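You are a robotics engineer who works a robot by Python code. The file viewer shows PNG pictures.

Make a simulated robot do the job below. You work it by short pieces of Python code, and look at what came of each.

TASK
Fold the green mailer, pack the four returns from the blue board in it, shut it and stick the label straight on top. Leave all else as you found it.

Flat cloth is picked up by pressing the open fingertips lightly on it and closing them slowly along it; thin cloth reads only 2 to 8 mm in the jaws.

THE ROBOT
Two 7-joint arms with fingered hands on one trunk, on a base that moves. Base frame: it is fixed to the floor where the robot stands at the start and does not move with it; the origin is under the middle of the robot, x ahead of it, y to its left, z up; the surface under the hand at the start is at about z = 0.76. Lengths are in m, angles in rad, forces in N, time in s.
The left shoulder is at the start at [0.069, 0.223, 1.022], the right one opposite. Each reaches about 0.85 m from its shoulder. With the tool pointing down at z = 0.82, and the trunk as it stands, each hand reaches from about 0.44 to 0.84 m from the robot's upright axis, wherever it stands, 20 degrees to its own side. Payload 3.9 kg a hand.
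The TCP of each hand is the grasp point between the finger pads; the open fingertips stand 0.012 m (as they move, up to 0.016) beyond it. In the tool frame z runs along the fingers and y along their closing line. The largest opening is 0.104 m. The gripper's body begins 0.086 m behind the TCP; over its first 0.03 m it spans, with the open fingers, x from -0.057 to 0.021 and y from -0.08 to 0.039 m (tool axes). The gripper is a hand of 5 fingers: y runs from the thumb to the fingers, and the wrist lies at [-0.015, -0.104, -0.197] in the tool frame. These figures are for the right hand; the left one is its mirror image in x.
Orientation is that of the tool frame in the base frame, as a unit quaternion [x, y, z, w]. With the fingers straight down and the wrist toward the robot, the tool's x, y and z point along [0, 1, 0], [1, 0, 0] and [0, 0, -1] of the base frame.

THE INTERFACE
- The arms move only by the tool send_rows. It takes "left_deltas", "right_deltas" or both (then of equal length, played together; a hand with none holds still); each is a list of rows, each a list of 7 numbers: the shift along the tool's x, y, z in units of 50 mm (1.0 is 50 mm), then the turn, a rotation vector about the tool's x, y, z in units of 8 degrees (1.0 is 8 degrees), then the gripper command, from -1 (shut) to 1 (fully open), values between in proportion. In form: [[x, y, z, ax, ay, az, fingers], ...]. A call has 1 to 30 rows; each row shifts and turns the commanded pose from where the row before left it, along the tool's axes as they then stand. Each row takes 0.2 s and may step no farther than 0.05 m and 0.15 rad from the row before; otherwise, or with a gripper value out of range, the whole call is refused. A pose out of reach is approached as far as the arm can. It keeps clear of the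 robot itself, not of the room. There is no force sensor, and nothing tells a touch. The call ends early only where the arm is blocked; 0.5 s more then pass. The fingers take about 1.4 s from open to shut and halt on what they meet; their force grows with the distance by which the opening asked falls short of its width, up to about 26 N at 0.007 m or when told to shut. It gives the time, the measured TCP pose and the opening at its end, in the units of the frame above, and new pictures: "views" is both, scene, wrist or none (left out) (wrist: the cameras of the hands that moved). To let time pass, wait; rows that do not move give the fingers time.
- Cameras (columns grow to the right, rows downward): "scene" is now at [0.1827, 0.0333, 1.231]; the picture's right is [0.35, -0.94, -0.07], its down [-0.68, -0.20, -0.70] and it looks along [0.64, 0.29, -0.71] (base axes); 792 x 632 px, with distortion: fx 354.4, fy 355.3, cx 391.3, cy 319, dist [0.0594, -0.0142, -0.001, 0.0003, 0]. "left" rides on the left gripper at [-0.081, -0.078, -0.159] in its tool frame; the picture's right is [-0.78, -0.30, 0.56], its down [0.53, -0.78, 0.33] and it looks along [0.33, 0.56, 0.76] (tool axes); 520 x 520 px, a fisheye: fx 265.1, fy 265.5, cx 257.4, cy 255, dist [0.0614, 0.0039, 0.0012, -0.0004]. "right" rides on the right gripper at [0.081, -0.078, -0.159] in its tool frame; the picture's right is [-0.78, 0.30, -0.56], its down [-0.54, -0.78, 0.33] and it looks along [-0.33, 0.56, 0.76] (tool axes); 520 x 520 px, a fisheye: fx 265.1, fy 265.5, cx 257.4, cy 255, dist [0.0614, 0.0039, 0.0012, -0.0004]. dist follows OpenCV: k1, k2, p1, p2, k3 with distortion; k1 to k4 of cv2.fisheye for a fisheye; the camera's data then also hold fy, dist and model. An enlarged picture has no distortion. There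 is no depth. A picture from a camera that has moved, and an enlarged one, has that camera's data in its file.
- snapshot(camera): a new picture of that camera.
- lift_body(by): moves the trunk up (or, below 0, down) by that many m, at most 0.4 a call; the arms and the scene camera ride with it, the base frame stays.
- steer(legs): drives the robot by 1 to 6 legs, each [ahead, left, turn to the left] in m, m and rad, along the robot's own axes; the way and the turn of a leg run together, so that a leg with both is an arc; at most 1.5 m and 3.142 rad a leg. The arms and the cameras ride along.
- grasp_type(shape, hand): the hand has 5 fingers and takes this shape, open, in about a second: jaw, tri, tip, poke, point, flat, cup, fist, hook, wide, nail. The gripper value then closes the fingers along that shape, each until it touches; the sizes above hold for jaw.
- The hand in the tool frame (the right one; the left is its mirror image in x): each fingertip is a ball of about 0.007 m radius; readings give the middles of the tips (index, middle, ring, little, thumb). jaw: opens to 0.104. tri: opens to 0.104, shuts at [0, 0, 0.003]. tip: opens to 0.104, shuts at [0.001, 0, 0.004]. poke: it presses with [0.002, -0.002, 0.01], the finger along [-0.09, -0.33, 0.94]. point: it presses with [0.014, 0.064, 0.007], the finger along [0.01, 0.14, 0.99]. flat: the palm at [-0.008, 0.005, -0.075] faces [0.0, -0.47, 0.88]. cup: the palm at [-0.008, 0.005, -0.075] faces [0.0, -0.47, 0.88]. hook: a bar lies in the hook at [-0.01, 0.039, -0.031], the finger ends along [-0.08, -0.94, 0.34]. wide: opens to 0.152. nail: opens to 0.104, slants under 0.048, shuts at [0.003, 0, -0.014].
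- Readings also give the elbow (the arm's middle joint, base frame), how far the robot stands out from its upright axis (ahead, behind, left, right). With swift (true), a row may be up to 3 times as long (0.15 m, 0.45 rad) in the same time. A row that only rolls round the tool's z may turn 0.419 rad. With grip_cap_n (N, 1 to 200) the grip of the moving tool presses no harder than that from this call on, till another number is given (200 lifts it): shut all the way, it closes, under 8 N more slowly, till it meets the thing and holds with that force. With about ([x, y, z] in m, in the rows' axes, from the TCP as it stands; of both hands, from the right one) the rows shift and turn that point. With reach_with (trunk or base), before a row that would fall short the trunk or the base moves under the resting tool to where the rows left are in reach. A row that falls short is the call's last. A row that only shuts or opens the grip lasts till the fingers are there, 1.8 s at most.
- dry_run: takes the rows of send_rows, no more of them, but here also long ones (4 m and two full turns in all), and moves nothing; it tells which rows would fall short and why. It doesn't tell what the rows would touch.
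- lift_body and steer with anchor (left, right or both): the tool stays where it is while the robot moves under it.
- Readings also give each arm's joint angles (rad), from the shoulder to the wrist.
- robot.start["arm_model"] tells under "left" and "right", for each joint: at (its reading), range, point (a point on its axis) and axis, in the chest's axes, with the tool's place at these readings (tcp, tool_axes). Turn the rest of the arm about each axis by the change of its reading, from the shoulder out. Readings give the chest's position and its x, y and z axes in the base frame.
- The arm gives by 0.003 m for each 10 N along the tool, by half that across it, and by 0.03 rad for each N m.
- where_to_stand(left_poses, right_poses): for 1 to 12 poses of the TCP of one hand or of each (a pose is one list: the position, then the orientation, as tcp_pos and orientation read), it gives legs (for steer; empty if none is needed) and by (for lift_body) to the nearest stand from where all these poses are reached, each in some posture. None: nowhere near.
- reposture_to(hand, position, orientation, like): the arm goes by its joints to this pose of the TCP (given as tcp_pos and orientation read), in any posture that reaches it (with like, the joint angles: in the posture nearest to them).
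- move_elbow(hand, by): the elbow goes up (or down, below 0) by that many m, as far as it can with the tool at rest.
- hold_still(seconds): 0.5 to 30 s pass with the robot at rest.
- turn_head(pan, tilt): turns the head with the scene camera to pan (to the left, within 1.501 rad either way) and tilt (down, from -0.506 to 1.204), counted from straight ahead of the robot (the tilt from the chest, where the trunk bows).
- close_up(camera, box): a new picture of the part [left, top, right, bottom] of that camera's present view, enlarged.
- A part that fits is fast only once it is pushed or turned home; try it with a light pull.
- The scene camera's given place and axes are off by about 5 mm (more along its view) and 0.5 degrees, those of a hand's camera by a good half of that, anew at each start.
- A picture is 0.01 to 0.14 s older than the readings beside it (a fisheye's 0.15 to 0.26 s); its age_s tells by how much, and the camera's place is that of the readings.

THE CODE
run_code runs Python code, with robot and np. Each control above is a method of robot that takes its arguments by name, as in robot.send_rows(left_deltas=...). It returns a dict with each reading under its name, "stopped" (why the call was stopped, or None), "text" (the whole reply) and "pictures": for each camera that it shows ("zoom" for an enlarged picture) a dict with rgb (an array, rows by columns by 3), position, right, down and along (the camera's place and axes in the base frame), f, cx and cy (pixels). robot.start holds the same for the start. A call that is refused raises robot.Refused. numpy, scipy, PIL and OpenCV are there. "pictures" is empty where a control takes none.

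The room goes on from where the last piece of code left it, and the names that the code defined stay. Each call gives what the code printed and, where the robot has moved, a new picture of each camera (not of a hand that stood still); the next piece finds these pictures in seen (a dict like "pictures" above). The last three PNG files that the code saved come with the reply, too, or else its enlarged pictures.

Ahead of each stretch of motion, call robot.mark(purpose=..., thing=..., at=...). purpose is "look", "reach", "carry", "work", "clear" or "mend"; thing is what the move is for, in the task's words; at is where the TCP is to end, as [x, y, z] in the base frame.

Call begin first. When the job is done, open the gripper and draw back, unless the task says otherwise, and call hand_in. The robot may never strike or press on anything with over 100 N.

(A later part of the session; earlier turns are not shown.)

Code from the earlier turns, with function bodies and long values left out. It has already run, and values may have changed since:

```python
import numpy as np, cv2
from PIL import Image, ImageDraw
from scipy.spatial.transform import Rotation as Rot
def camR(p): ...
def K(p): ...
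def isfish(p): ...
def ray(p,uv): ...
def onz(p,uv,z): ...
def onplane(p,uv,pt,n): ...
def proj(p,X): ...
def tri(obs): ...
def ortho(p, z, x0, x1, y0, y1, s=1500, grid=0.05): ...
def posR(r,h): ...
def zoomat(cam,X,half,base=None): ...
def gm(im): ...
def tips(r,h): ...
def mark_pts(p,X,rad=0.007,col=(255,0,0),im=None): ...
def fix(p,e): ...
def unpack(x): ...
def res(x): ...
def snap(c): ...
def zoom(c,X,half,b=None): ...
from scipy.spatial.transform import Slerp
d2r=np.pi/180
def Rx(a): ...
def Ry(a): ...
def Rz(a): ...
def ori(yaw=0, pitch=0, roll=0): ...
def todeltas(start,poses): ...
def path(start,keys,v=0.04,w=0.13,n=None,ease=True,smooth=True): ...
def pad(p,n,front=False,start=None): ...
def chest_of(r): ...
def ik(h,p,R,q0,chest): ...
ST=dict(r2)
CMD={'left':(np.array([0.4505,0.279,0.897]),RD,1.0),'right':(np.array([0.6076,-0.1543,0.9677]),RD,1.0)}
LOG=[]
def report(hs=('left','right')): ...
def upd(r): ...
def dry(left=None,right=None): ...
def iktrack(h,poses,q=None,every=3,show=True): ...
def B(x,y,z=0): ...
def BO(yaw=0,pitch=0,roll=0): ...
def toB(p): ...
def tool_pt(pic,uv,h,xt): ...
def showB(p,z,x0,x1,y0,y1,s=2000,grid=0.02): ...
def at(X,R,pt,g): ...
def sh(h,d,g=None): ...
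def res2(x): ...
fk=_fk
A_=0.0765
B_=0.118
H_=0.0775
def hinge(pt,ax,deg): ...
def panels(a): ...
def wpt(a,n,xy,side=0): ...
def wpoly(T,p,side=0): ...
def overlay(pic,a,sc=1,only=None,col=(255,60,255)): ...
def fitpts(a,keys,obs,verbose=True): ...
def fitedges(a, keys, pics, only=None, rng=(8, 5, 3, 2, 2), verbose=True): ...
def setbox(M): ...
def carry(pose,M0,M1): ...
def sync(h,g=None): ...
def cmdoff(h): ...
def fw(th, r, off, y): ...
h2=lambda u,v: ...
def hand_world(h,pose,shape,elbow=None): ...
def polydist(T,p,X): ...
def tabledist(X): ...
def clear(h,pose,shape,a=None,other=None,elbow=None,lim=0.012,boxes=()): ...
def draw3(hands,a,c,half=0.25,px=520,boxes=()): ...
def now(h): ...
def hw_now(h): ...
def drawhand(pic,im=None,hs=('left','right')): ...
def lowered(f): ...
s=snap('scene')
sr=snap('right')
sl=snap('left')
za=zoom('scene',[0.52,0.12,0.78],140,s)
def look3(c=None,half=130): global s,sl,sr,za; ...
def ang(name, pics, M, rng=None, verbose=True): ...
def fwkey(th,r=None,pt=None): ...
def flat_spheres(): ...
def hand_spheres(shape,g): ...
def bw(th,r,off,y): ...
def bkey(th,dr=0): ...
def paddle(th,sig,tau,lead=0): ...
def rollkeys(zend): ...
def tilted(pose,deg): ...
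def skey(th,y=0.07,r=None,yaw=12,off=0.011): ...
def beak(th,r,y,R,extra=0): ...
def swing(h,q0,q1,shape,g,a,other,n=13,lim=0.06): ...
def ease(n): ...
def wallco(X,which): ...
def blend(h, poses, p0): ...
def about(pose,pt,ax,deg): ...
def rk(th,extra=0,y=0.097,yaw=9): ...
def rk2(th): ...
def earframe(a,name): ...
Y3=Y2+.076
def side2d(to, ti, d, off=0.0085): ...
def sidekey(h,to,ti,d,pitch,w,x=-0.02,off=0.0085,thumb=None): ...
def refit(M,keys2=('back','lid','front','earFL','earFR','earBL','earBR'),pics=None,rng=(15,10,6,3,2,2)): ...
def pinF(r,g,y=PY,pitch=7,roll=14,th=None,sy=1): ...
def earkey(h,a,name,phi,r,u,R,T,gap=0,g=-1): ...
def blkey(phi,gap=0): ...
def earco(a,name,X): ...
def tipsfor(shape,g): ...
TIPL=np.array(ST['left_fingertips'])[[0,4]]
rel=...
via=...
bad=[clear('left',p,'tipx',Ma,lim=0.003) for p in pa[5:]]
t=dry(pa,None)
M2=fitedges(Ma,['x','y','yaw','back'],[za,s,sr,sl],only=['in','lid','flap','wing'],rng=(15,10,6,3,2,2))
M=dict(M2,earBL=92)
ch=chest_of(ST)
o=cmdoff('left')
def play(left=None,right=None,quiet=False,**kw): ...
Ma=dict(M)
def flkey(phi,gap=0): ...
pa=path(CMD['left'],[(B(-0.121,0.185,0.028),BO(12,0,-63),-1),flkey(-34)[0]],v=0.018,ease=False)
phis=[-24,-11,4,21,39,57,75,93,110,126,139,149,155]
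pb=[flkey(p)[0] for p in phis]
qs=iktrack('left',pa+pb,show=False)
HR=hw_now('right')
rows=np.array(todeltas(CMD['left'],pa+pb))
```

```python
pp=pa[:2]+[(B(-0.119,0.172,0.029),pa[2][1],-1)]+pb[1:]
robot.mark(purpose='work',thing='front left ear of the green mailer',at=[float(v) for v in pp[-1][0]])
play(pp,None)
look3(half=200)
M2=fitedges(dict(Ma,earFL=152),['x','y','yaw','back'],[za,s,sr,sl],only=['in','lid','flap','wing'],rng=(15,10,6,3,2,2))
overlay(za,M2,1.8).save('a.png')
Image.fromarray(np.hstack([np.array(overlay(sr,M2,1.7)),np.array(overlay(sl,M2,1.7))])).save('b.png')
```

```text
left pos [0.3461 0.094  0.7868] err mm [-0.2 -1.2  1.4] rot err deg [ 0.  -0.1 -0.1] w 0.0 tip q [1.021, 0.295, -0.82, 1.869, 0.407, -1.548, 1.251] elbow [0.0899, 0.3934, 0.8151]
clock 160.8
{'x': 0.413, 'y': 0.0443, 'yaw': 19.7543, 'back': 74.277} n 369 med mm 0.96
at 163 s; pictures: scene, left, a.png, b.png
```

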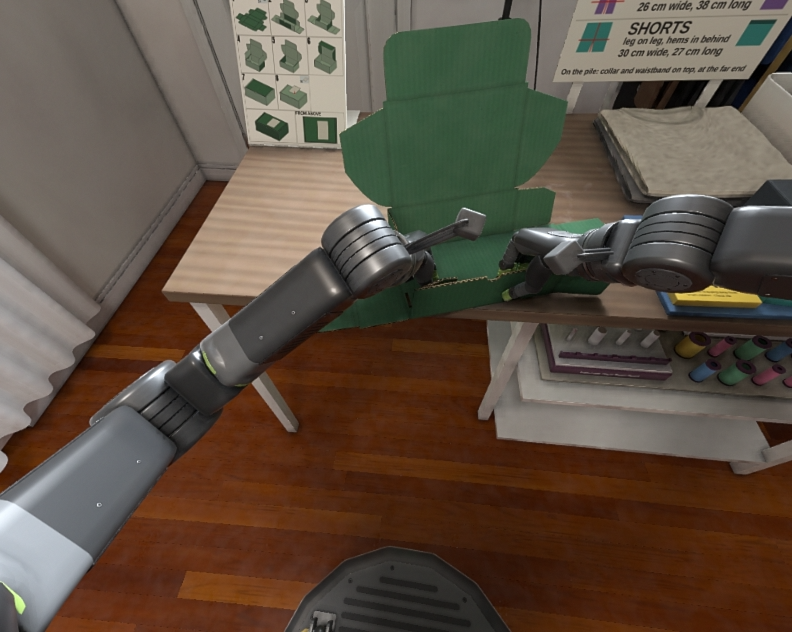

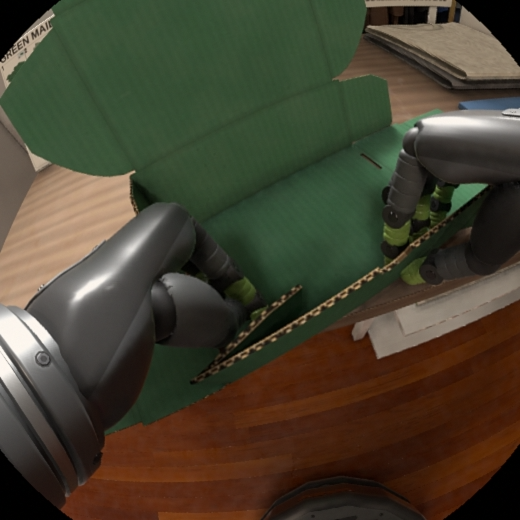

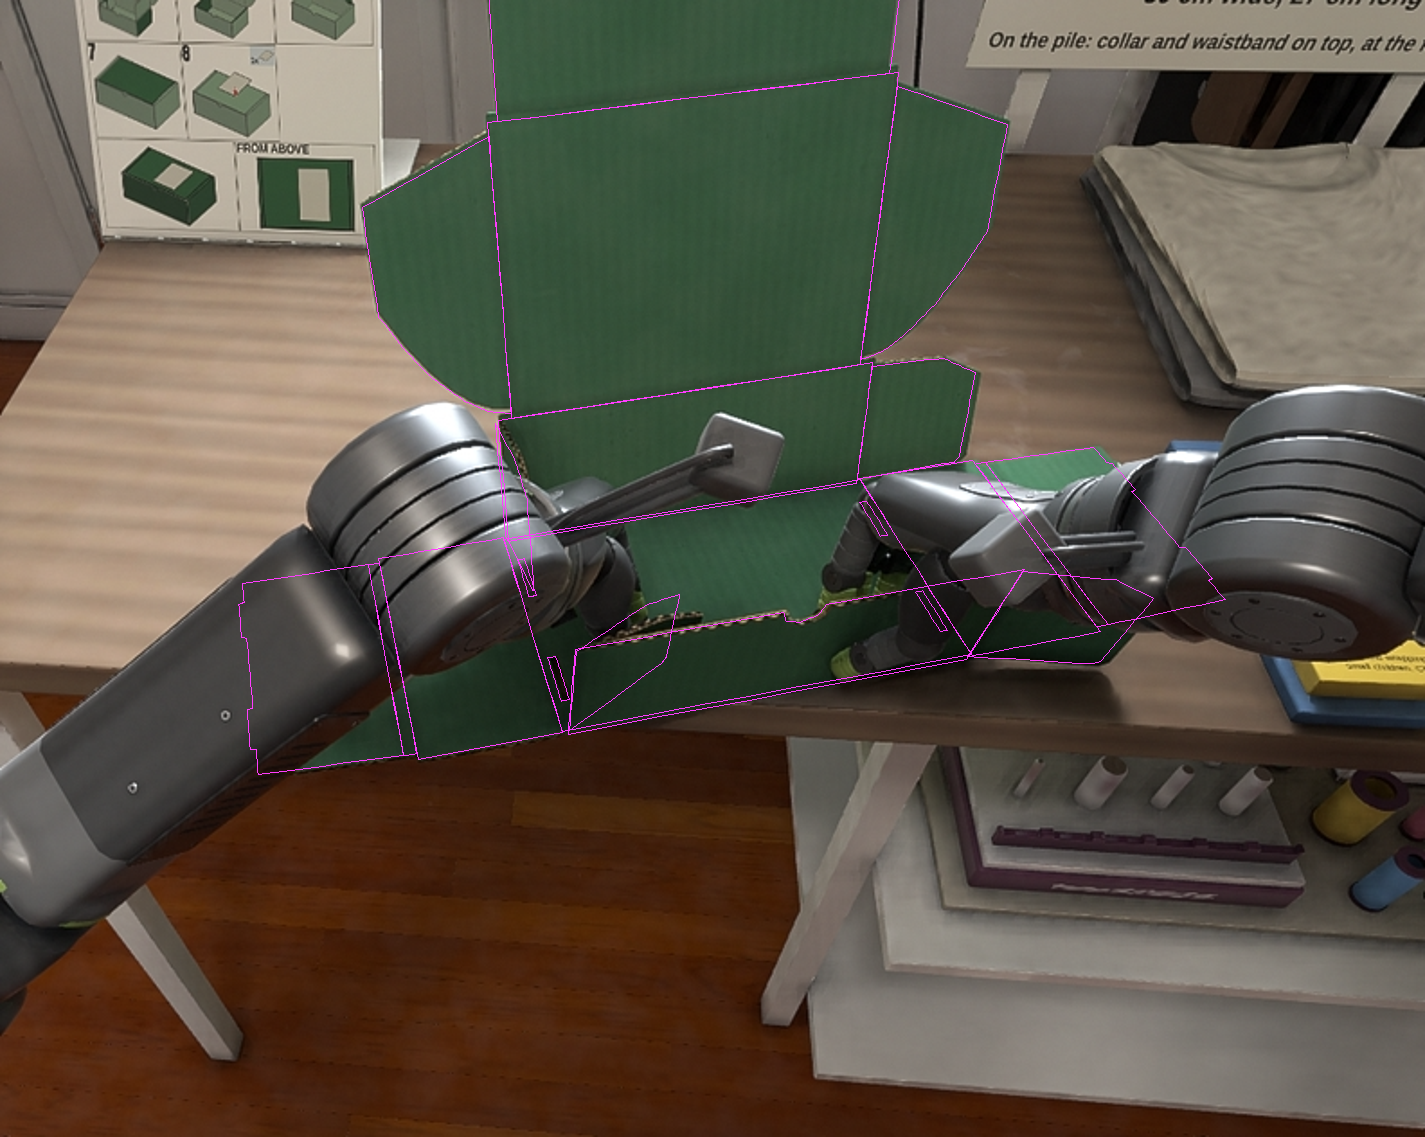

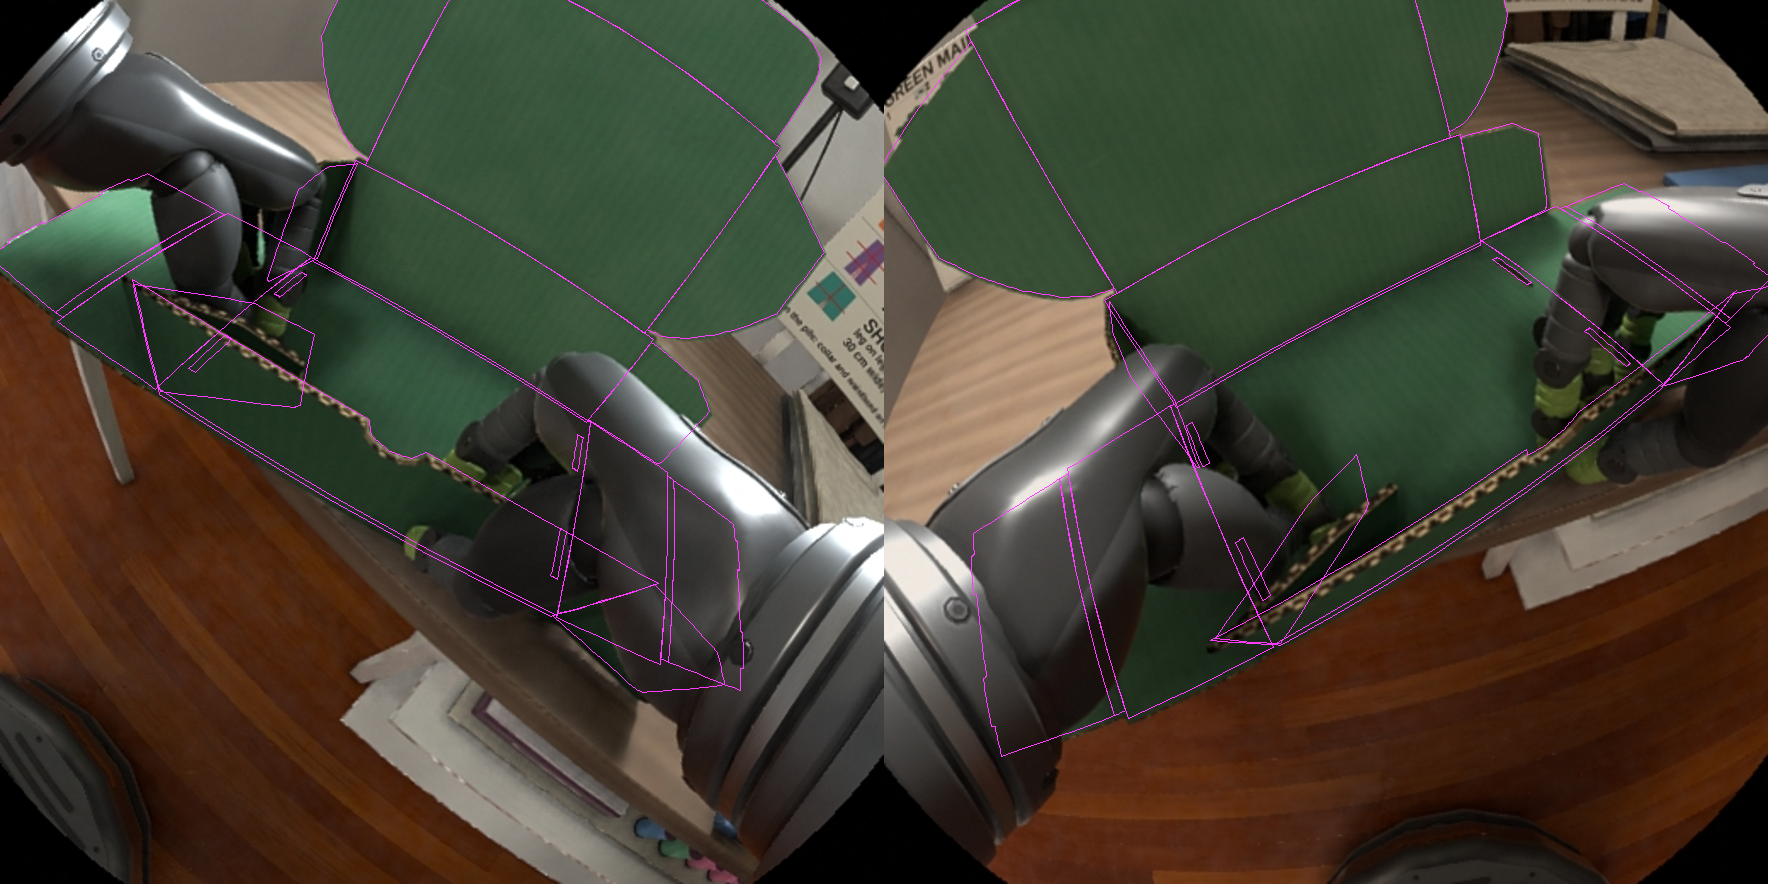

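```python
M=dict(M2,earFL=167,front=83.5);setbox(M);ch=chest_of(ST)
print(toB(tips(ST,'right')).round(4),ST['right_grip_width']);print(earco(M,'earFL',tips(ST,'left')[[0,4]]))
Ma=dict(M,earFL=97)
rel=[earkey('left',M,'earFL',phi,r,u,BO(yaw,0,roll),TIPL) for phi,r,u,yaw,roll in[(148,0.056,0.021,-11,-23),(128,0.057,0.023,-7,-27),(105,0.058,0.027,-3,-33),(80,0.060,0.034,-4,-42)]]
pc=CMD['right'][0].copy();Rr=Rz(8)
PR=(pc+[0,0,0.002],Rr*CMD['right'][1],-1)
c=np.array([M['x'],M['y'],0.76]);c2=pc+Rr.apply(c-pc);Mb=dict(Ma,x=c2[0],y=c2[1],yaw=M['yaw']+8)
v1=(B(-0.035,0.21,0.05),BO(-25,22,-55),-1)
setbox(Mb)
SX=-0.035
pre=sidekey('left',-10,0,0.058,80,0.02,x=SX);PRE_S=(B(SX,0.325,0.0),pre[1],-1)
v2=(B(-0.035,0.29,0.04),Slerp([0,1],Rot.concatenate([v1[1],pre[1]]))(0.7),-1)
pl=path(CMD['left'],rel+[v1,v2,PRE_S],v=[0.02]*4+[0.03,0.03,0.025])
k=7;pr=[CMD['right']]*k+path(CMD['right'],[PR],n=5)
qs=iktrack('left',pl,show=False);HR=hw_now('right')
for i,(p,q) in enumerate(zip(pl,qs)): print(i,toB(p[0]).round(3),q.round(2),clear('left',p,'tipx',Ma if i<k+2 else Mb,other=HR,elbow=fk('left',q,ch)[2][3],lim=0.015))
print(clear('left',(PRE_S[0],PRE_S[1],1.0),'jaw',Mb,lim=0.04))
setbox(M);dry(pl,pr);
```

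```text
[[-0.0784 -0.0265  0.0312]
 [-0.0771 -0.0411  0.0264]
 [-0.0745 -0.0586  0.0263]
 [-0.0737 -0.0764  0.0352]
 [-0.0898 -0.0324  0.029 ]] 0.0
[[ 0.049   0.0285 -0.0087]
 [ 0.0484  0.021  -0.0324]]
0 [-0.022  0.066  0.028] [ 1.03  0.31 -0.8   1.84  0.43 -1.52  1.22] floor:t3 15 | front:t1 11,t2 14 | earFL:r2 -9,r3 -7,t2 -4 | earBL:r2 10,r1 10,l1 12
1 [-0.009  0.08   0.031] [ 0.99  0.35 -0.75  1.87  0.43 -1.49  1.27] earFL:t2 -11,t3 -7,m2 -6 | earBL:m2 -2,m1 -2
2 [-0.001  0.098  0.035] [ 0.92  0.4  -0.69  1.93  0.42 -1.44  1.32] earFL:i3 -8,i2 -6,t3 -4 | earBL:i1 7,i2 7,m2 8
3 [0.001 0.116 0.041] [ 0.83  0.46 -0.6   1.99  0.48 -1.33  1.33] earFL:i3 7
4 [0.    0.14  0.045] [ 0.71  0.55 -0.52  2.06  0.54 -1.16  1.31] 
5 [0.    0.171 0.048] [ 0.56  0.66 -0.42  2.12  0.6  -0.94  1.26] 
6 [-0.001  0.199  0.05 ] [ 0.41  0.76 -0.34  2.14  0.68 -0.69  1.2 ] 
7 [-0.006  0.216  0.05 ] [ 0.32  0.84 -0.32  2.14  0.69 -0.49  1.13] 
8 [-0.011  0.23   0.049] [ 0.24  0.91 -0.32  2.14  0.69 -0.28  1.07] 
9 [-0.016  0.243  0.048] [ 0.18  0.98 -0.34  2.12  0.66 -0.08  1.02] 
10 [-0.022  0.254  0.047] [ 0.14  1.03 -0.36  2.08  0.61  0.11  0.99] 
11 [-0.027  0.265  0.046] [ 0.11  1.06 -0.38  2.04  0.55  0.29  0.96] 
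12 [-0.031  0.275  0.044] [ 0.1   1.07 -0.4   1.98  0.48  0.45  0.93] 
13 [-0.034  0.286  0.041] [ 0.1   1.07 -0.42  1.91  0.41  0.61  0.91] 
14 [-0.036  0.297  0.037] [ 0.12  1.06 -0.44  1.83  0.34  0.77  0.88] 
15 [-0.036  0.308  0.025] [ 0.15  1.03 -0.46  1.72  0.26  0.94  0.86] 
16 [-0.036  0.319  0.008] [ 0.2   0.98 -0.49  1.59  0.18  1.11  0.82] 
17 [-0.035  0.325  0.   ] [ 0.23  0.96 -0.51  1.52  0.14  1.19  0.8 ] 

every row is in reach
left fingertips at the last pose, as now bent (base frame): [[0.215, 0.327, 0.746], [0.205, 0.377, 0.77], [0.214, 0.393, 0.768], [0.223, 0.403, 0.768], [0.228, 0.328, 0.769]]
right fingertips at the last pose, as now bent (base frame): [[0.348, -0.006, 0.79], [0.357, -0.019, 0.786], [0.366, -0.034, 0.785], [0.375, -0.048, 0.794], [0.341, -0.017, 0.789]]
at 165 s; pictures: scene
```

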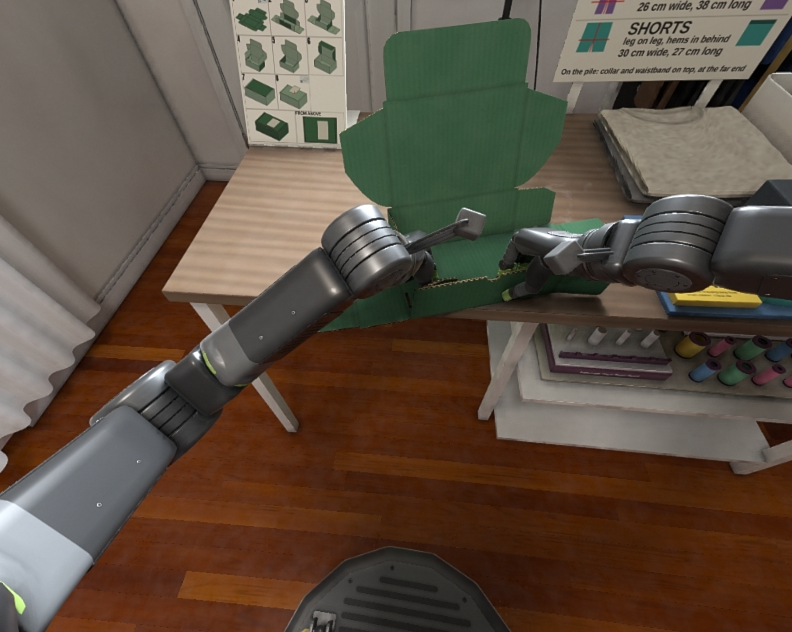

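```python
print(ST['left_fingertips'])
robot.mark(purpose='reach',thing='left side wall of the green mailer',at=[float(v) for v in pl[-1][0]])
play(pl,pr)
upd(robot.grasp_type(shape='jaw',hand='left'));CMD['left']=(CMD['left'][0],CMD['left'][1],1.0)
print(ST['left_fingertips'])
look3(half=200)
M2=fitedges(dict(Mb,yaw=Mb['yaw']-2),['x','y','yaw','back'],[za,s,sr,sl],only=['in','lid','flap','wing'],rng=(25,15,10,6,3,2,2))
overlay(za,M2,1.8).save('a.png')
Image.fromarray(np.hstack([np.array(overlay(sr,M2,1.7)),np.array(overlay(sl,M2,1.7))])).save('b.png')
```

```text
[[-0.0046, -0.014, -0.0038], [0.0094, -0.0014, -0.0509], [0.0248, -0.0073, -0.0619], [0.0357, -0.0081, -0.0678], [0.0066, 0.0082, -0.0032]]
left pos [0.2232 0.3241 0.7606] err mm [1.  0.3 0.6] rot err deg [-0.3  0.1  0. ] w 0.0 tip q [0.234, 0.967, -0.532, 1.525, 0.161, 1.192, 0.785] elbow [-0.128, 0.5781, 0.834]
right pos [ 0.3503 -0.0119  0.7926] err mm [ 0.1 -0.2  0.8] rot err deg [-0.  -0.  -0.1] w 0.0 jaw q [2.032, 0.759, -2.108, 1.759, 1.55, -0.393, 0.534] elbow [0.0913, -0.3459, 1.0784]
clock 170.7
[[-0.0045, 0.0559, 0.0032], [0.0094, 0.0497, 0.0048], [0.0275, 0.0531, 0.0022], [0.0426, 0.0496, -0.0148], [0.0002, -0.0585, 0.0021]]
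{'x': 0.4072, 'y': 0.05, 'yaw': 26.1927, 'back': 72.7323} n 480 med mm 1.34
at 172 s; pictures: scene, right, left, a.png, b.png
```

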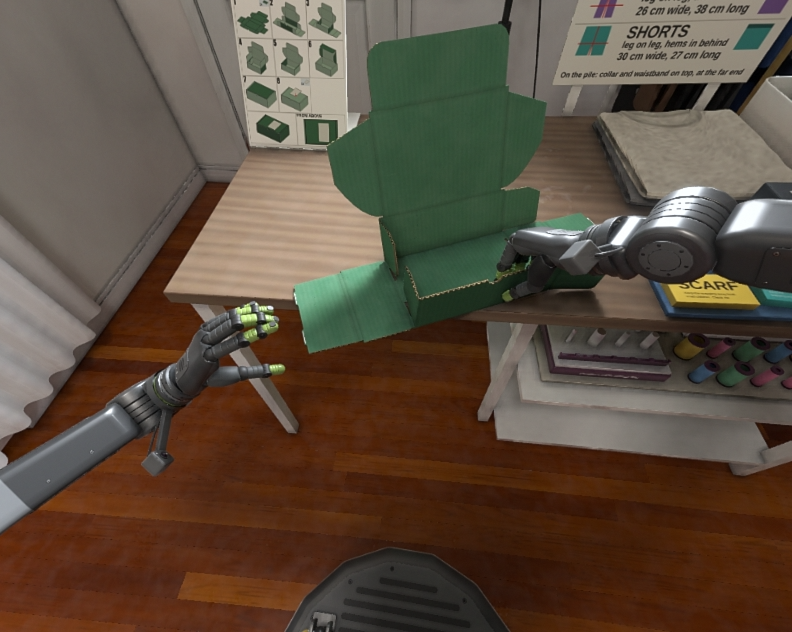

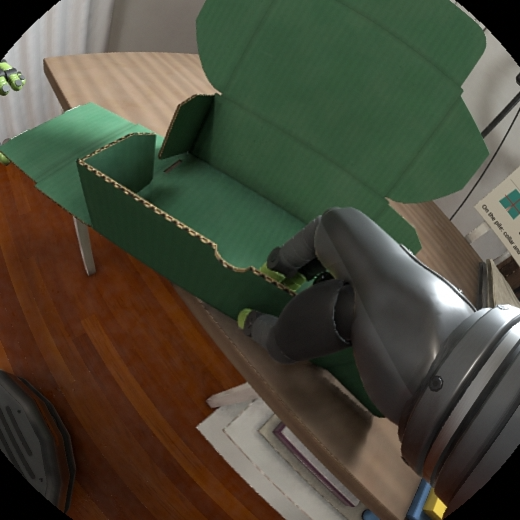

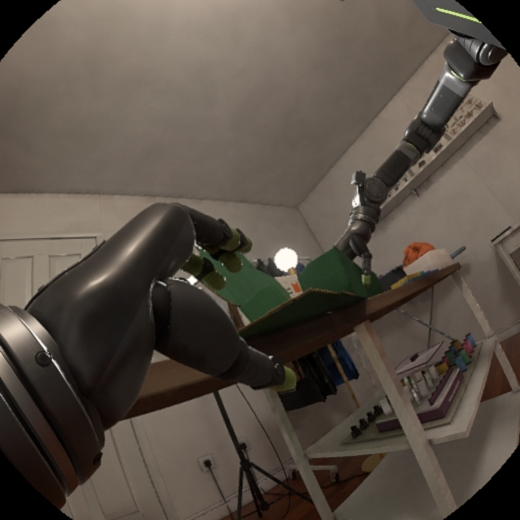

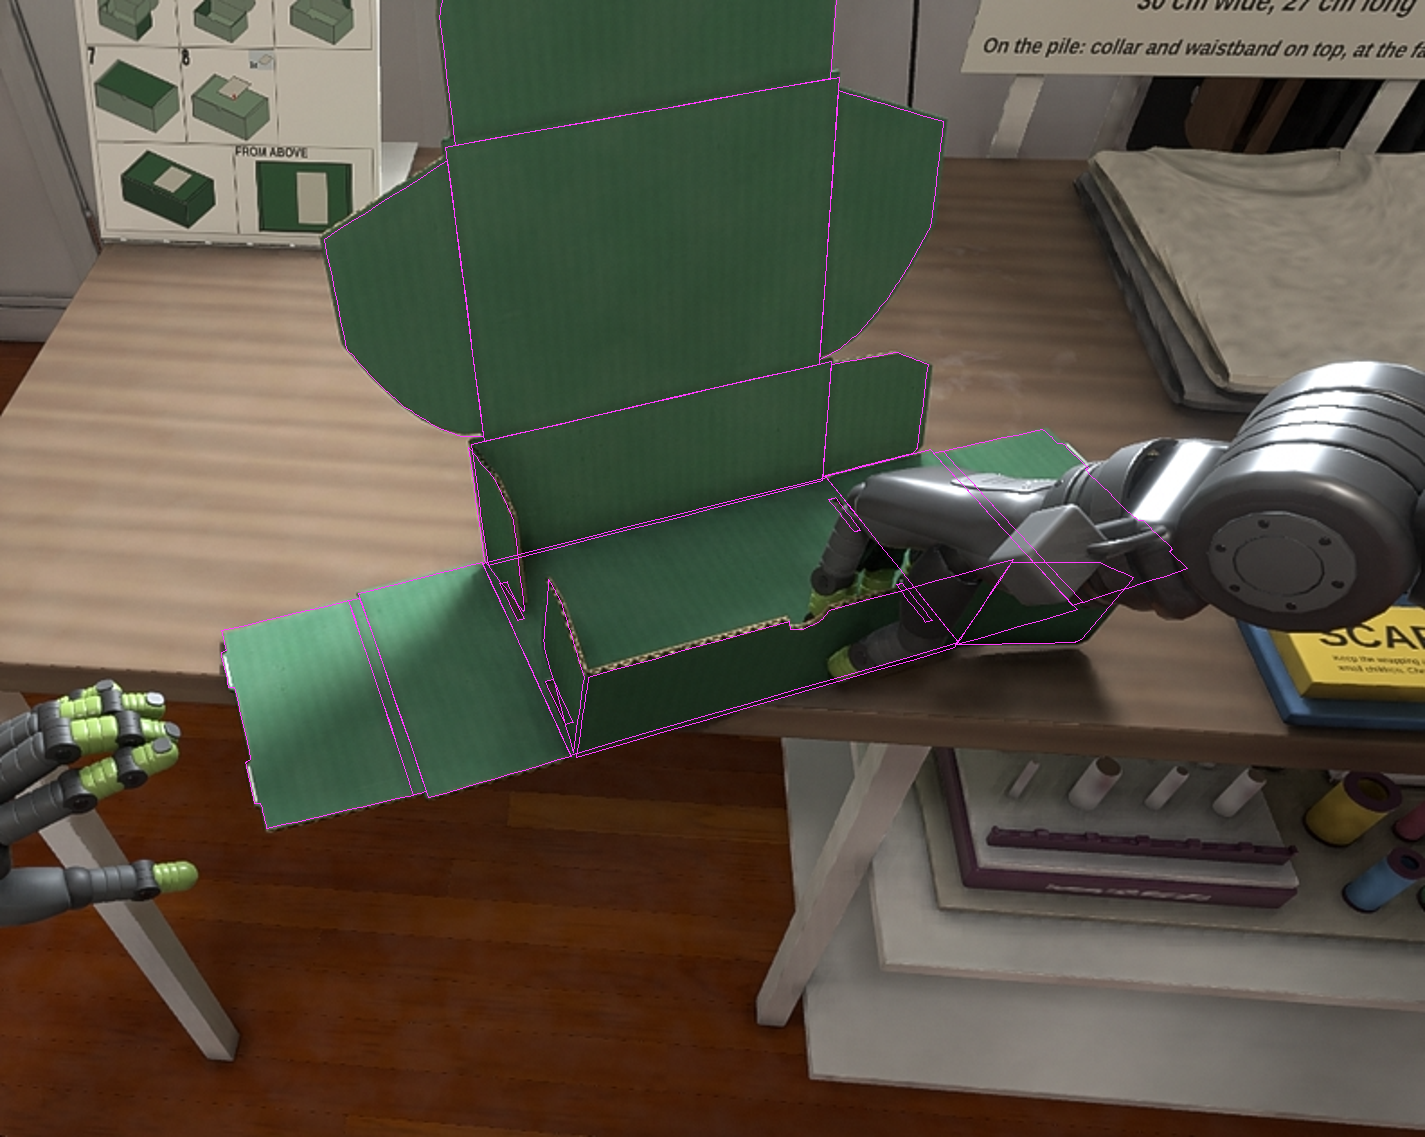

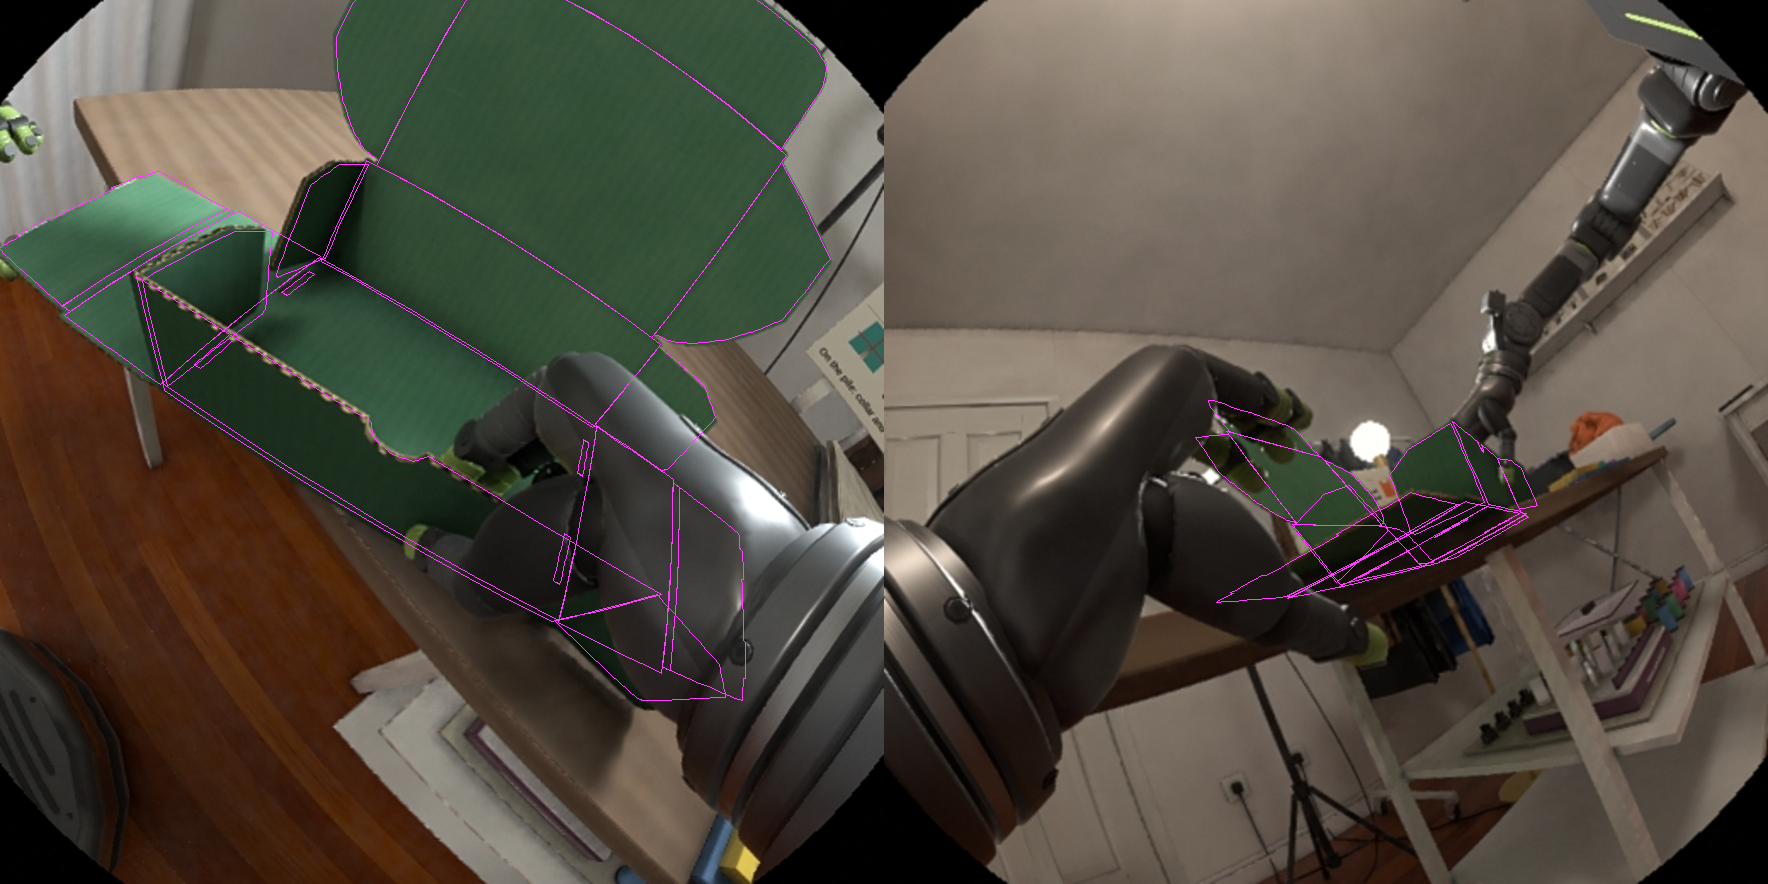

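```python
M=dict(M2,earBL=93,earFL=96,inL=2);setbox(M);ch=chest_of(ST)
SX=-0.032
SKT=np.array([ # to, ti, d, pitch, w
[-11,0,0.058,80,0.022],[0,0,0.058,80,0.022],[12,4,0.058,79,0.022],[30,11,0.057,76,0.026],[50,20,0.056,71,0.042],[70,29,0.054,66,0.066],[82,38,0.0525,64,0.080]])
def lk(to,h='left'):
    v=[np.interp(to,SKT[:,0],SKT[:,i]) for i in range(1,5)]
    return sidekey(h,to,*v,x=SX),v[0]
p0=lk(-11)[0]
pa=path(CMD['left'],[(p0[0]+Rz(M['yaw']).apply([0,0.04,0.0]),p0[1],p0[2]),p0],n=7)
pa=[(p,R,max(p0[2],1-0.45*(i+1))) for i,(p,R,g) in enumerate(pa)]
tos=[-4,4,13,23,33,43,53,62,70,76]
pb=[lk(t)[0] for t in tos];qs=iktrack('left',pa+pb,show=False);HR=hw_now('right')
for t,p,q in zip([-11]*len(pa)+tos,pa+pb,qs): print(t,toB(p[0]).round(3),'%.2f'%p[2],q.round(2),clear('left',p,'jaw',dict(M,outL=max(t,0),inL=max(2,lk(t)[1])),other=HR,elbow=fk('left',q,ch)[2][3],lim=0.015))
rows=np.array(todeltas(CMD['left'],pa+pb));print(np.linalg.norm(rows[:,:3],axis=1).round(2))
dry(pa+pb,None);
```

```text
-11 [-0.045  0.327 -0.009] 0.55 [ 0.25  0.94 -0.55  1.48  0.14  1.22  0.79] 
-11 [-0.044  0.325 -0.025] 0.10 [ 0.28  0.9  -0.57  1.41  0.11  1.26  0.79] 
-11 [-0.041  0.321 -0.038] -0.35 [ 0.31  0.87 -0.6   1.35  0.09  1.29  0.79] 
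-11 [-0.038  0.316 -0.046] -0.58 [ 0.34  0.84 -0.61  1.3   0.07  1.3   0.8 ] 
-11 [-0.034  0.308 -0.051] -0.58 [ 0.37  0.81 -0.63  1.26  0.06  1.31  0.81] 
-11 [-0.031  0.287 -0.051] -0.58 [ 0.4   0.77 -0.65  1.26  0.04  1.28  0.81] 
-11 [-0.032  0.264 -0.051] -0.58 [ 0.44  0.75 -0.69  1.26  0.04  1.24  0.79] inL:m2 6,m1 6,i2 6
-4 [-0.032  0.268 -0.034] -0.58 [ 0.43  0.79 -0.67  1.33  0.06  1.2   0.8 ] inL:i2 -7,m2 -6,r2 -5
4 [-0.032  0.269 -0.013] -0.58 [ 0.42  0.83 -0.66  1.42  0.08  1.14  0.81] inL:r3 -8,i3 -8,m3 -8
13 [-0.032  0.267  0.013] -0.57 [ 0.41  0.88 -0.64  1.52  0.1   1.06  0.84] inL:i2 -8,i3 -8,r3 -8
23 [-0.032  0.258  0.04 ] -0.53 [ 0.43  0.93 -0.63  1.62  0.11  0.96  0.87] inL:m2 -8,m3 -8,i2 -7
33 [-0.032  0.245  0.064] -0.45 [ 0.47  0.96 -0.63  1.7   0.1   0.85  0.91] inL:m2 -4,m3 -4,i2 -3
43 [-0.032  0.227  0.082] -0.30 [ 0.54  0.97 -0.66  1.76  0.08  0.74  0.96] inL:m3 -0,i3 0,m2 1
53 [-0.032  0.205  0.095] -0.12 [ 0.63  0.97 -0.71  1.8   0.04  0.64  1.02] inL:m3 -0,i3 0,r3 3
62 [-0.032  0.185  0.101] 0.08 [ 0.71  0.95 -0.78  1.81  0.    0.56  1.07] inL:m3 -0,i3 0,r3 3
70 [-0.032  0.165  0.102] 0.27 [ 0.79  0.93 -0.84  1.81 -0.03  0.49  1.11] inL:m3 -0,i3 1,r3 4
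76 [-0.032  0.149  0.1  ] 0.40 [ 0.83  0.9  -0.88  1.8  -0.06  0.45  1.13] inL:m3 -0,i3 1,r3 4
[0.18 0.32 0.27 0.22 0.19 0.43 0.45 0.35 0.43 0.52 0.56 0.55 0.51 0.5  0.43 0.38 0.33]
every row is in reach
left fingertips at the last pose, as now bent (base frame): [[0.318, 0.142, 0.912], [0.334, 0.149, 0.907], [0.347, 0.159, 0.91], [0.353, 0.182, 0.917], [0.302, 0.19, 0.806]]
at 172 s; pictures: scene
```

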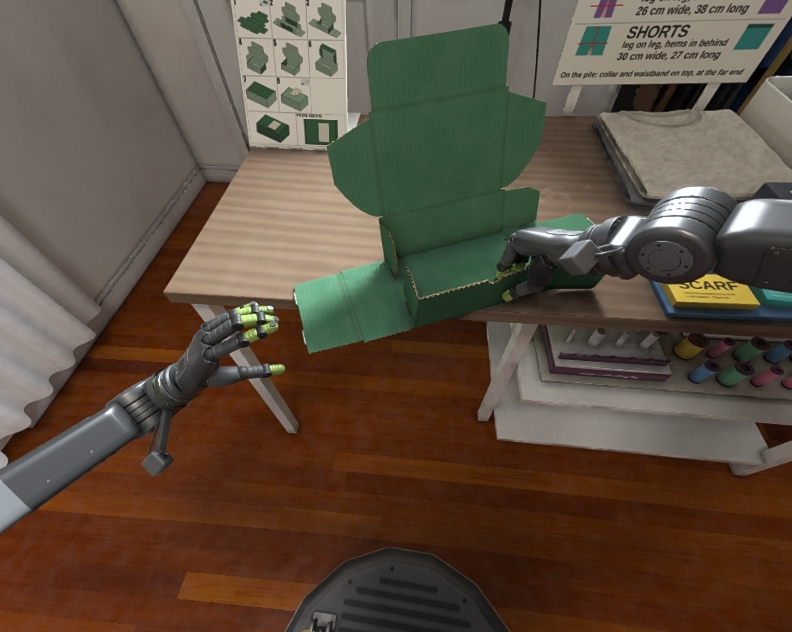

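```python
robot.mark(purpose='work',thing='left side wall of the green mailer',at=[float(v) for v in pb[-1][0]])
play(pa+pb,[CMD['right']]*4+[sh('right',[0,0,-0.003])])
look3(c=B(0,0.06,0.05),half=160)
M2=fitedges(dict(M,outL=76,inL=33),['x','y','yaw','back'],[za,s,sr],only=['inR','lid','flap','wing'],rng=(15,10,6,3,2,2))
setbox(M2);print(toB(tips(ST,'left')).round(4),ST['left_fingertips'])
overlay(za,M2,1.8).save('a.png')
Image.fromarray(np.hstack([np.array(overlay(sr,M2,1.7)),np.array(overlay(sl,M2,1.7))])).save('b.png')
```

```text
left pos [0.311  0.168  0.8613] err mm [-1.8 -1.5  1.3] rot err deg [-0.2 -0.2 -0.5] w 0.0738 jaw q [0.813, 0.89, -0.852, 1.813, -0.099, 0.456, 1.164] elbow [-0.0179, 0.5588, 0.8511]
right pos [ 0.3511 -0.0114  0.7906] err mm [0.9 0.3 1.8] rot err deg [ 0.2 -0.  -0.1] w 0.0 jaw q [2.03, 0.757, -2.107, 1.759, 1.546, -0.391, 0.536] elbow [0.0924, -0.3456, 1.0777]
clock 176.0
{'x': 0.4089, 'y': 0.0537, 'yaw': 25.5163, 'back': 73.136} n 237 med mm 0.69
[[-0.0445  0.1233  0.1378]
 [-0.0291  0.1216  0.1457]
 [-0.0111  0.1257  0.1408]
 [ 0.0029  0.1378  0.1476]
 [-0.0395  0.1614  0.0597]] [[-0.0054, 0.0423, 0.0047], [0.01, 0.0502, 0.003], [0.028, 0.044, 0.0014], [0.0421, 0.0452, -0.0124], [-0.0004, -0.0445, 0.0027]]
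at 176 s; pictures: scene, left, a.png, b.png
```

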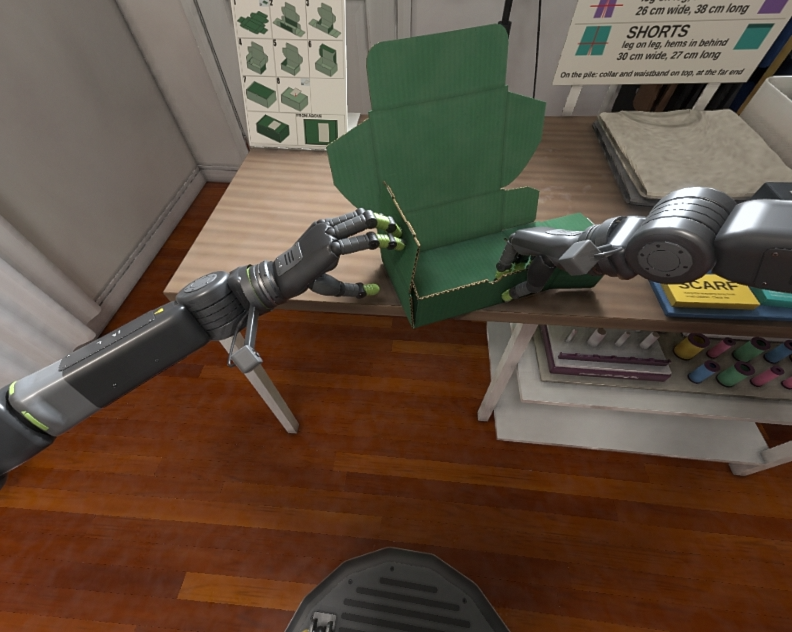

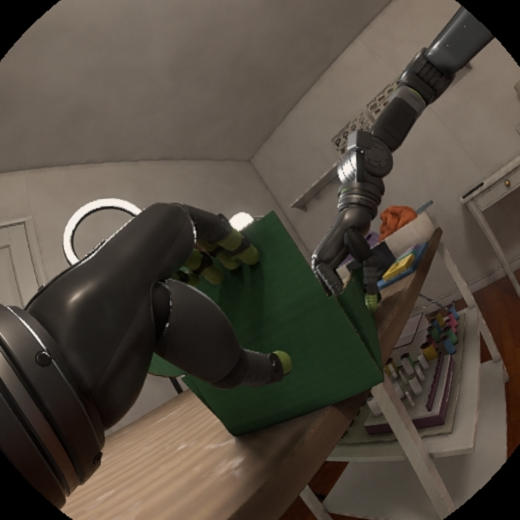

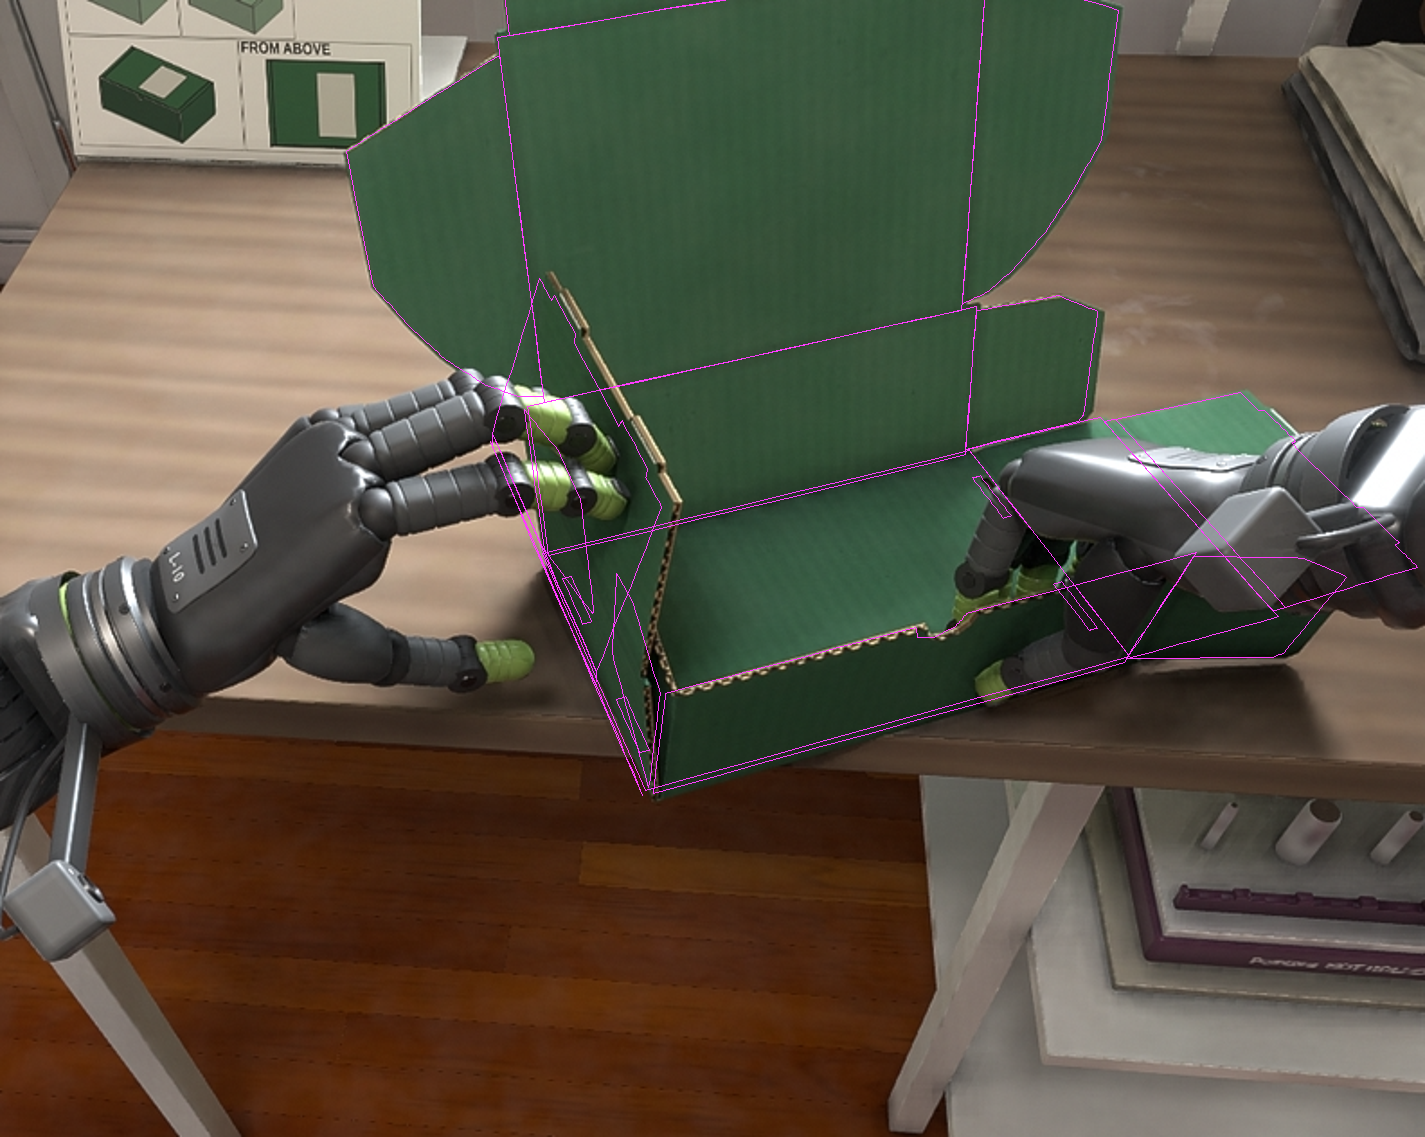

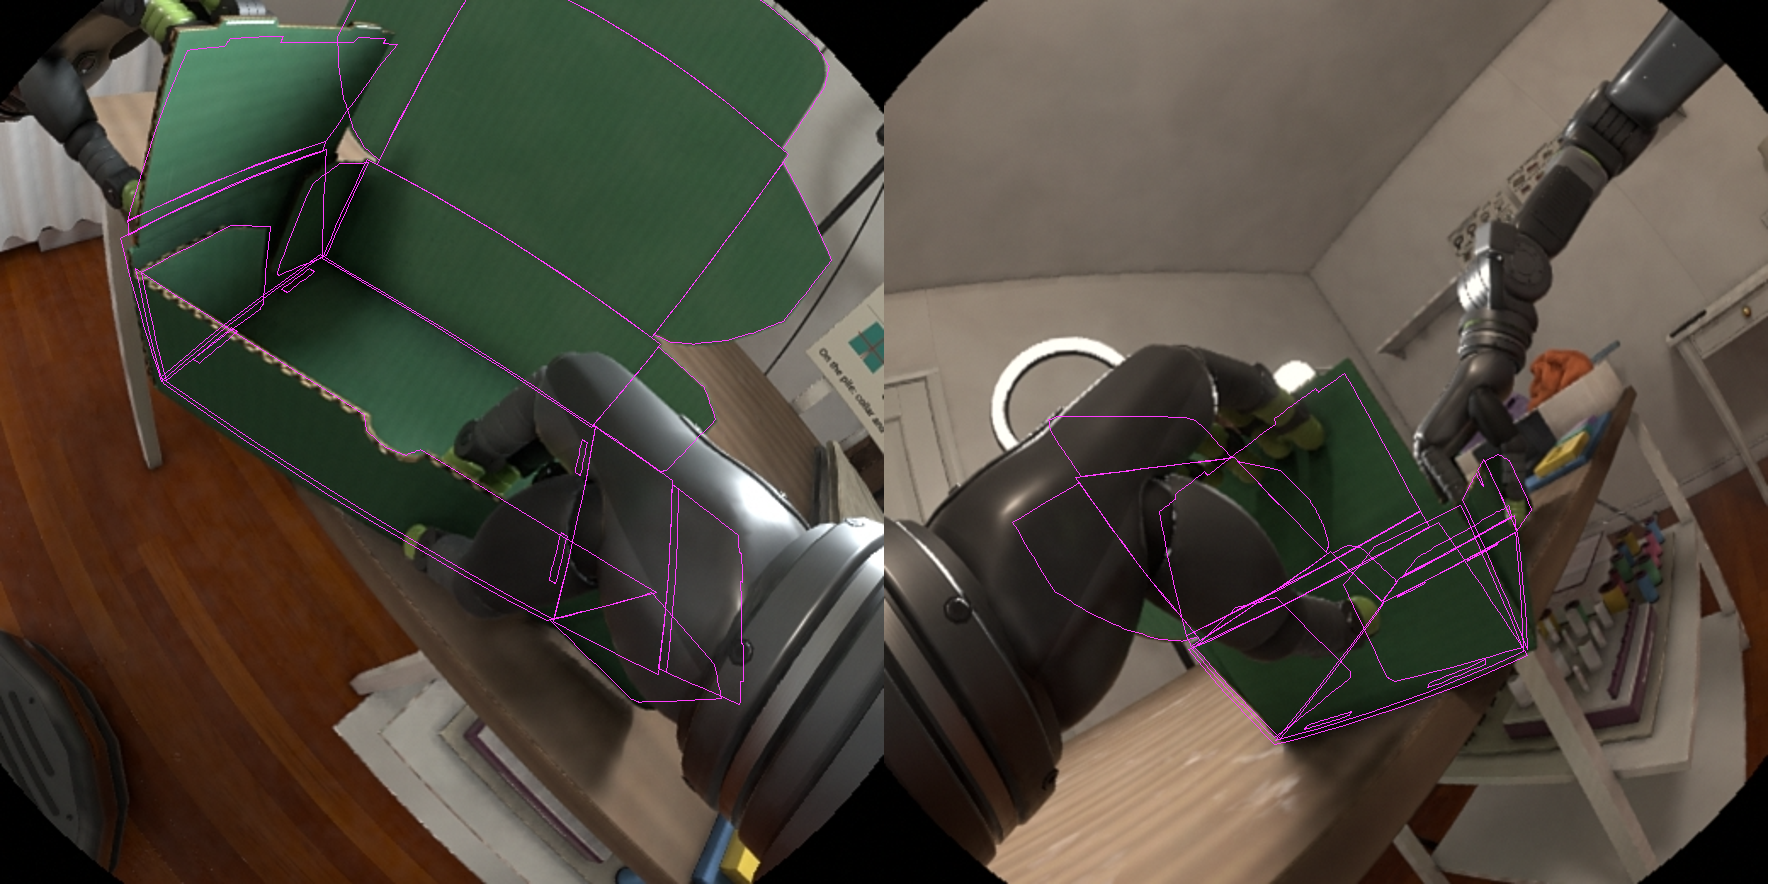

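```python
hk=lambda k:(lambda u,v,du=0:np.array([(u-du+.5)/k-.5,(v+.5)/k-.5]))
h18=hk(1.8);h17=hk(1.7)
obs=[(za,'inL',(-0.071,Y3),h18(680,502)),(za,'inL',(0.071,Y3),h18(549,273)),(sr,'inL',(-0.071,Y3),h17(176,31)),(sr,'inL',(0.071,Y3),h17(392,34)),(sl,'inL',(-0.071,Y3),h17(1350,359,884)),(sl,'outL',(-0.0775,B_),h17(1534,650,884)),(sl,'outL',(0.0775,B_),h17(1280,740,884)),(za,'front',(-A_-H_,0.115),h18(676,690)),(za,'floor',(-A_,-0.115),h18(1128,660))]
M2=fitpts(dict(M,outL=85,inL=17),['x','y','yaw','outL','inL','front'],obs)
M=M2;setbox(M);print(toB(tips(ST,'left')).round(4))
f=toB(tips(ST,'left'))[:3,1:].mean(0);e=np.array([np.cos((M['outL']+M['inL'])*d2r),np.sin((M['outL']+M['inL'])*d2r)]);print('d',(f-side2d(M['outL'],M['inL'],0,0))@e)
RK=np.array([ # ti, d, thumb y, thumb z
[17,0.056,0.160,0.058],[30,0.055,0.143,0.050],[48,0.053,0.130,0.044],[70,0.050,0.1265,0.042],[95,0.047,0.126,0.041],[120,0.044,0.126,0.04],[145,0.041,0.126,0.04],[165,0.039,0.126,0.04],[180,0.038,0.126,0.04]])
def rl(ti,h='left',off=0.0085):
    d,ty,tz=[np.interp(ti,RK[:,0],RK[:,i]) for i in(1,2,3)]
    return sidekey(h,np.interp(ti,[17,35],[86,90]),ti,d,0,0,x=SX,off=off,thumb=(ty,tz))
tis=[24,34,46,58,70,82,93,100]
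pb=[rl(t) for t in tis];qs=iktrack('left',pb,show=False);HR=hw_now('right');print(toB(CMD['left'][0]),CMD['left'][2])
for t,p,q in zip(tis,pb,qs): print(t,toB(p[0]).round(3),'%.2f'%p[2],q.round(2),clear('left',p,'jaw',dict(M,outL=90,inL=t),other=HR,elbow=fk('left',q,ch)[2][3],lim=0.012))
rows=np.array(todeltas(CMD['left'],pb));print(np.linalg.norm(rows[:,3:6],axis=1).round(2))
```

```text
{'x': 0.4061, 'y': 0.0511, 'yaw': 26.4944, 'outL': 86.9663, 'inL': 10.6151, 'front': 87.386} res mm [-1.7  0.9 -2.4  0.4  1.8  0.9  2.9 -0.1 -0.1 -0.5  2.1 -1.5  0.8  1.9 -1.2  0.6  1.3 -0.5]
[[-0.0387  0.1252  0.1378]
 [-0.0233  0.1232  0.1457]
 [-0.0053  0.127   0.1408]
 [ 0.009   0.1389  0.1476]
 [-0.033   0.1632  0.0597]]
d 0.05360796813881242
[-0.0307  0.1475  0.1   ] 0.4038461538461542
24 [-0.032  0.133  0.099] 0.61 [ 0.86  0.86 -0.9   1.8  -0.12  0.41  1.19] inL:m3 6,i3 6,r3 10
34 [-0.032  0.12   0.095] 0.65 [ 0.92  0.85 -0.96  1.79 -0.15  0.37  1.22] inL:m3 0,i3 1,r3 5
46 [-0.032  0.111  0.089] 0.61 [ 0.96  0.83 -1.01  1.77 -0.17  0.34  1.24] outL:t3 6 | inL:m3 0,i3 1,r3 4
58 [-0.032  0.105  0.084] 0.54 [ 1.08  0.86 -1.14  1.79 -0.19  0.28  1.32] earFL:t3 11 | outL:t3 3 | inL:m3 -0,i3 1,r3 4
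70 [-0.032  0.101  0.079] 0.44 [ 1.23  0.87 -1.3   1.8  -0.22  0.22  1.41] earFL:t3 9 | outL:t3 1 | inL:m3 0,i3 1,r3 4
82 [-0.032  0.099  0.074] 0.34 [ 1.44  0.88 -1.52  1.81 -0.23  0.16  1.52] earFL:t3 9 | outL:t3 1 | inL:m3 -0,i3 1,r3 4
93 [-0.032  0.098  0.069] 0.24 [ 1.62  0.86 -1.72  1.81 -0.23  0.13  1.61] earFL:t3 8 | outL:t3 1 | inL:m3 -0,i3 0,r3 4
100 [-0.032  0.098  0.066] 0.17 [ 1.74  0.83 -1.84  1.81 -0.22  0.11  1.66] earFL:t3 8 | outL:t3 0 | inL:m3 0,i3 0,r3 3
[0.15 0.25 0.21 0.57 0.63 0.75 0.66 0.41]
at 176 s; pictures: none, as the robot has not moved
```

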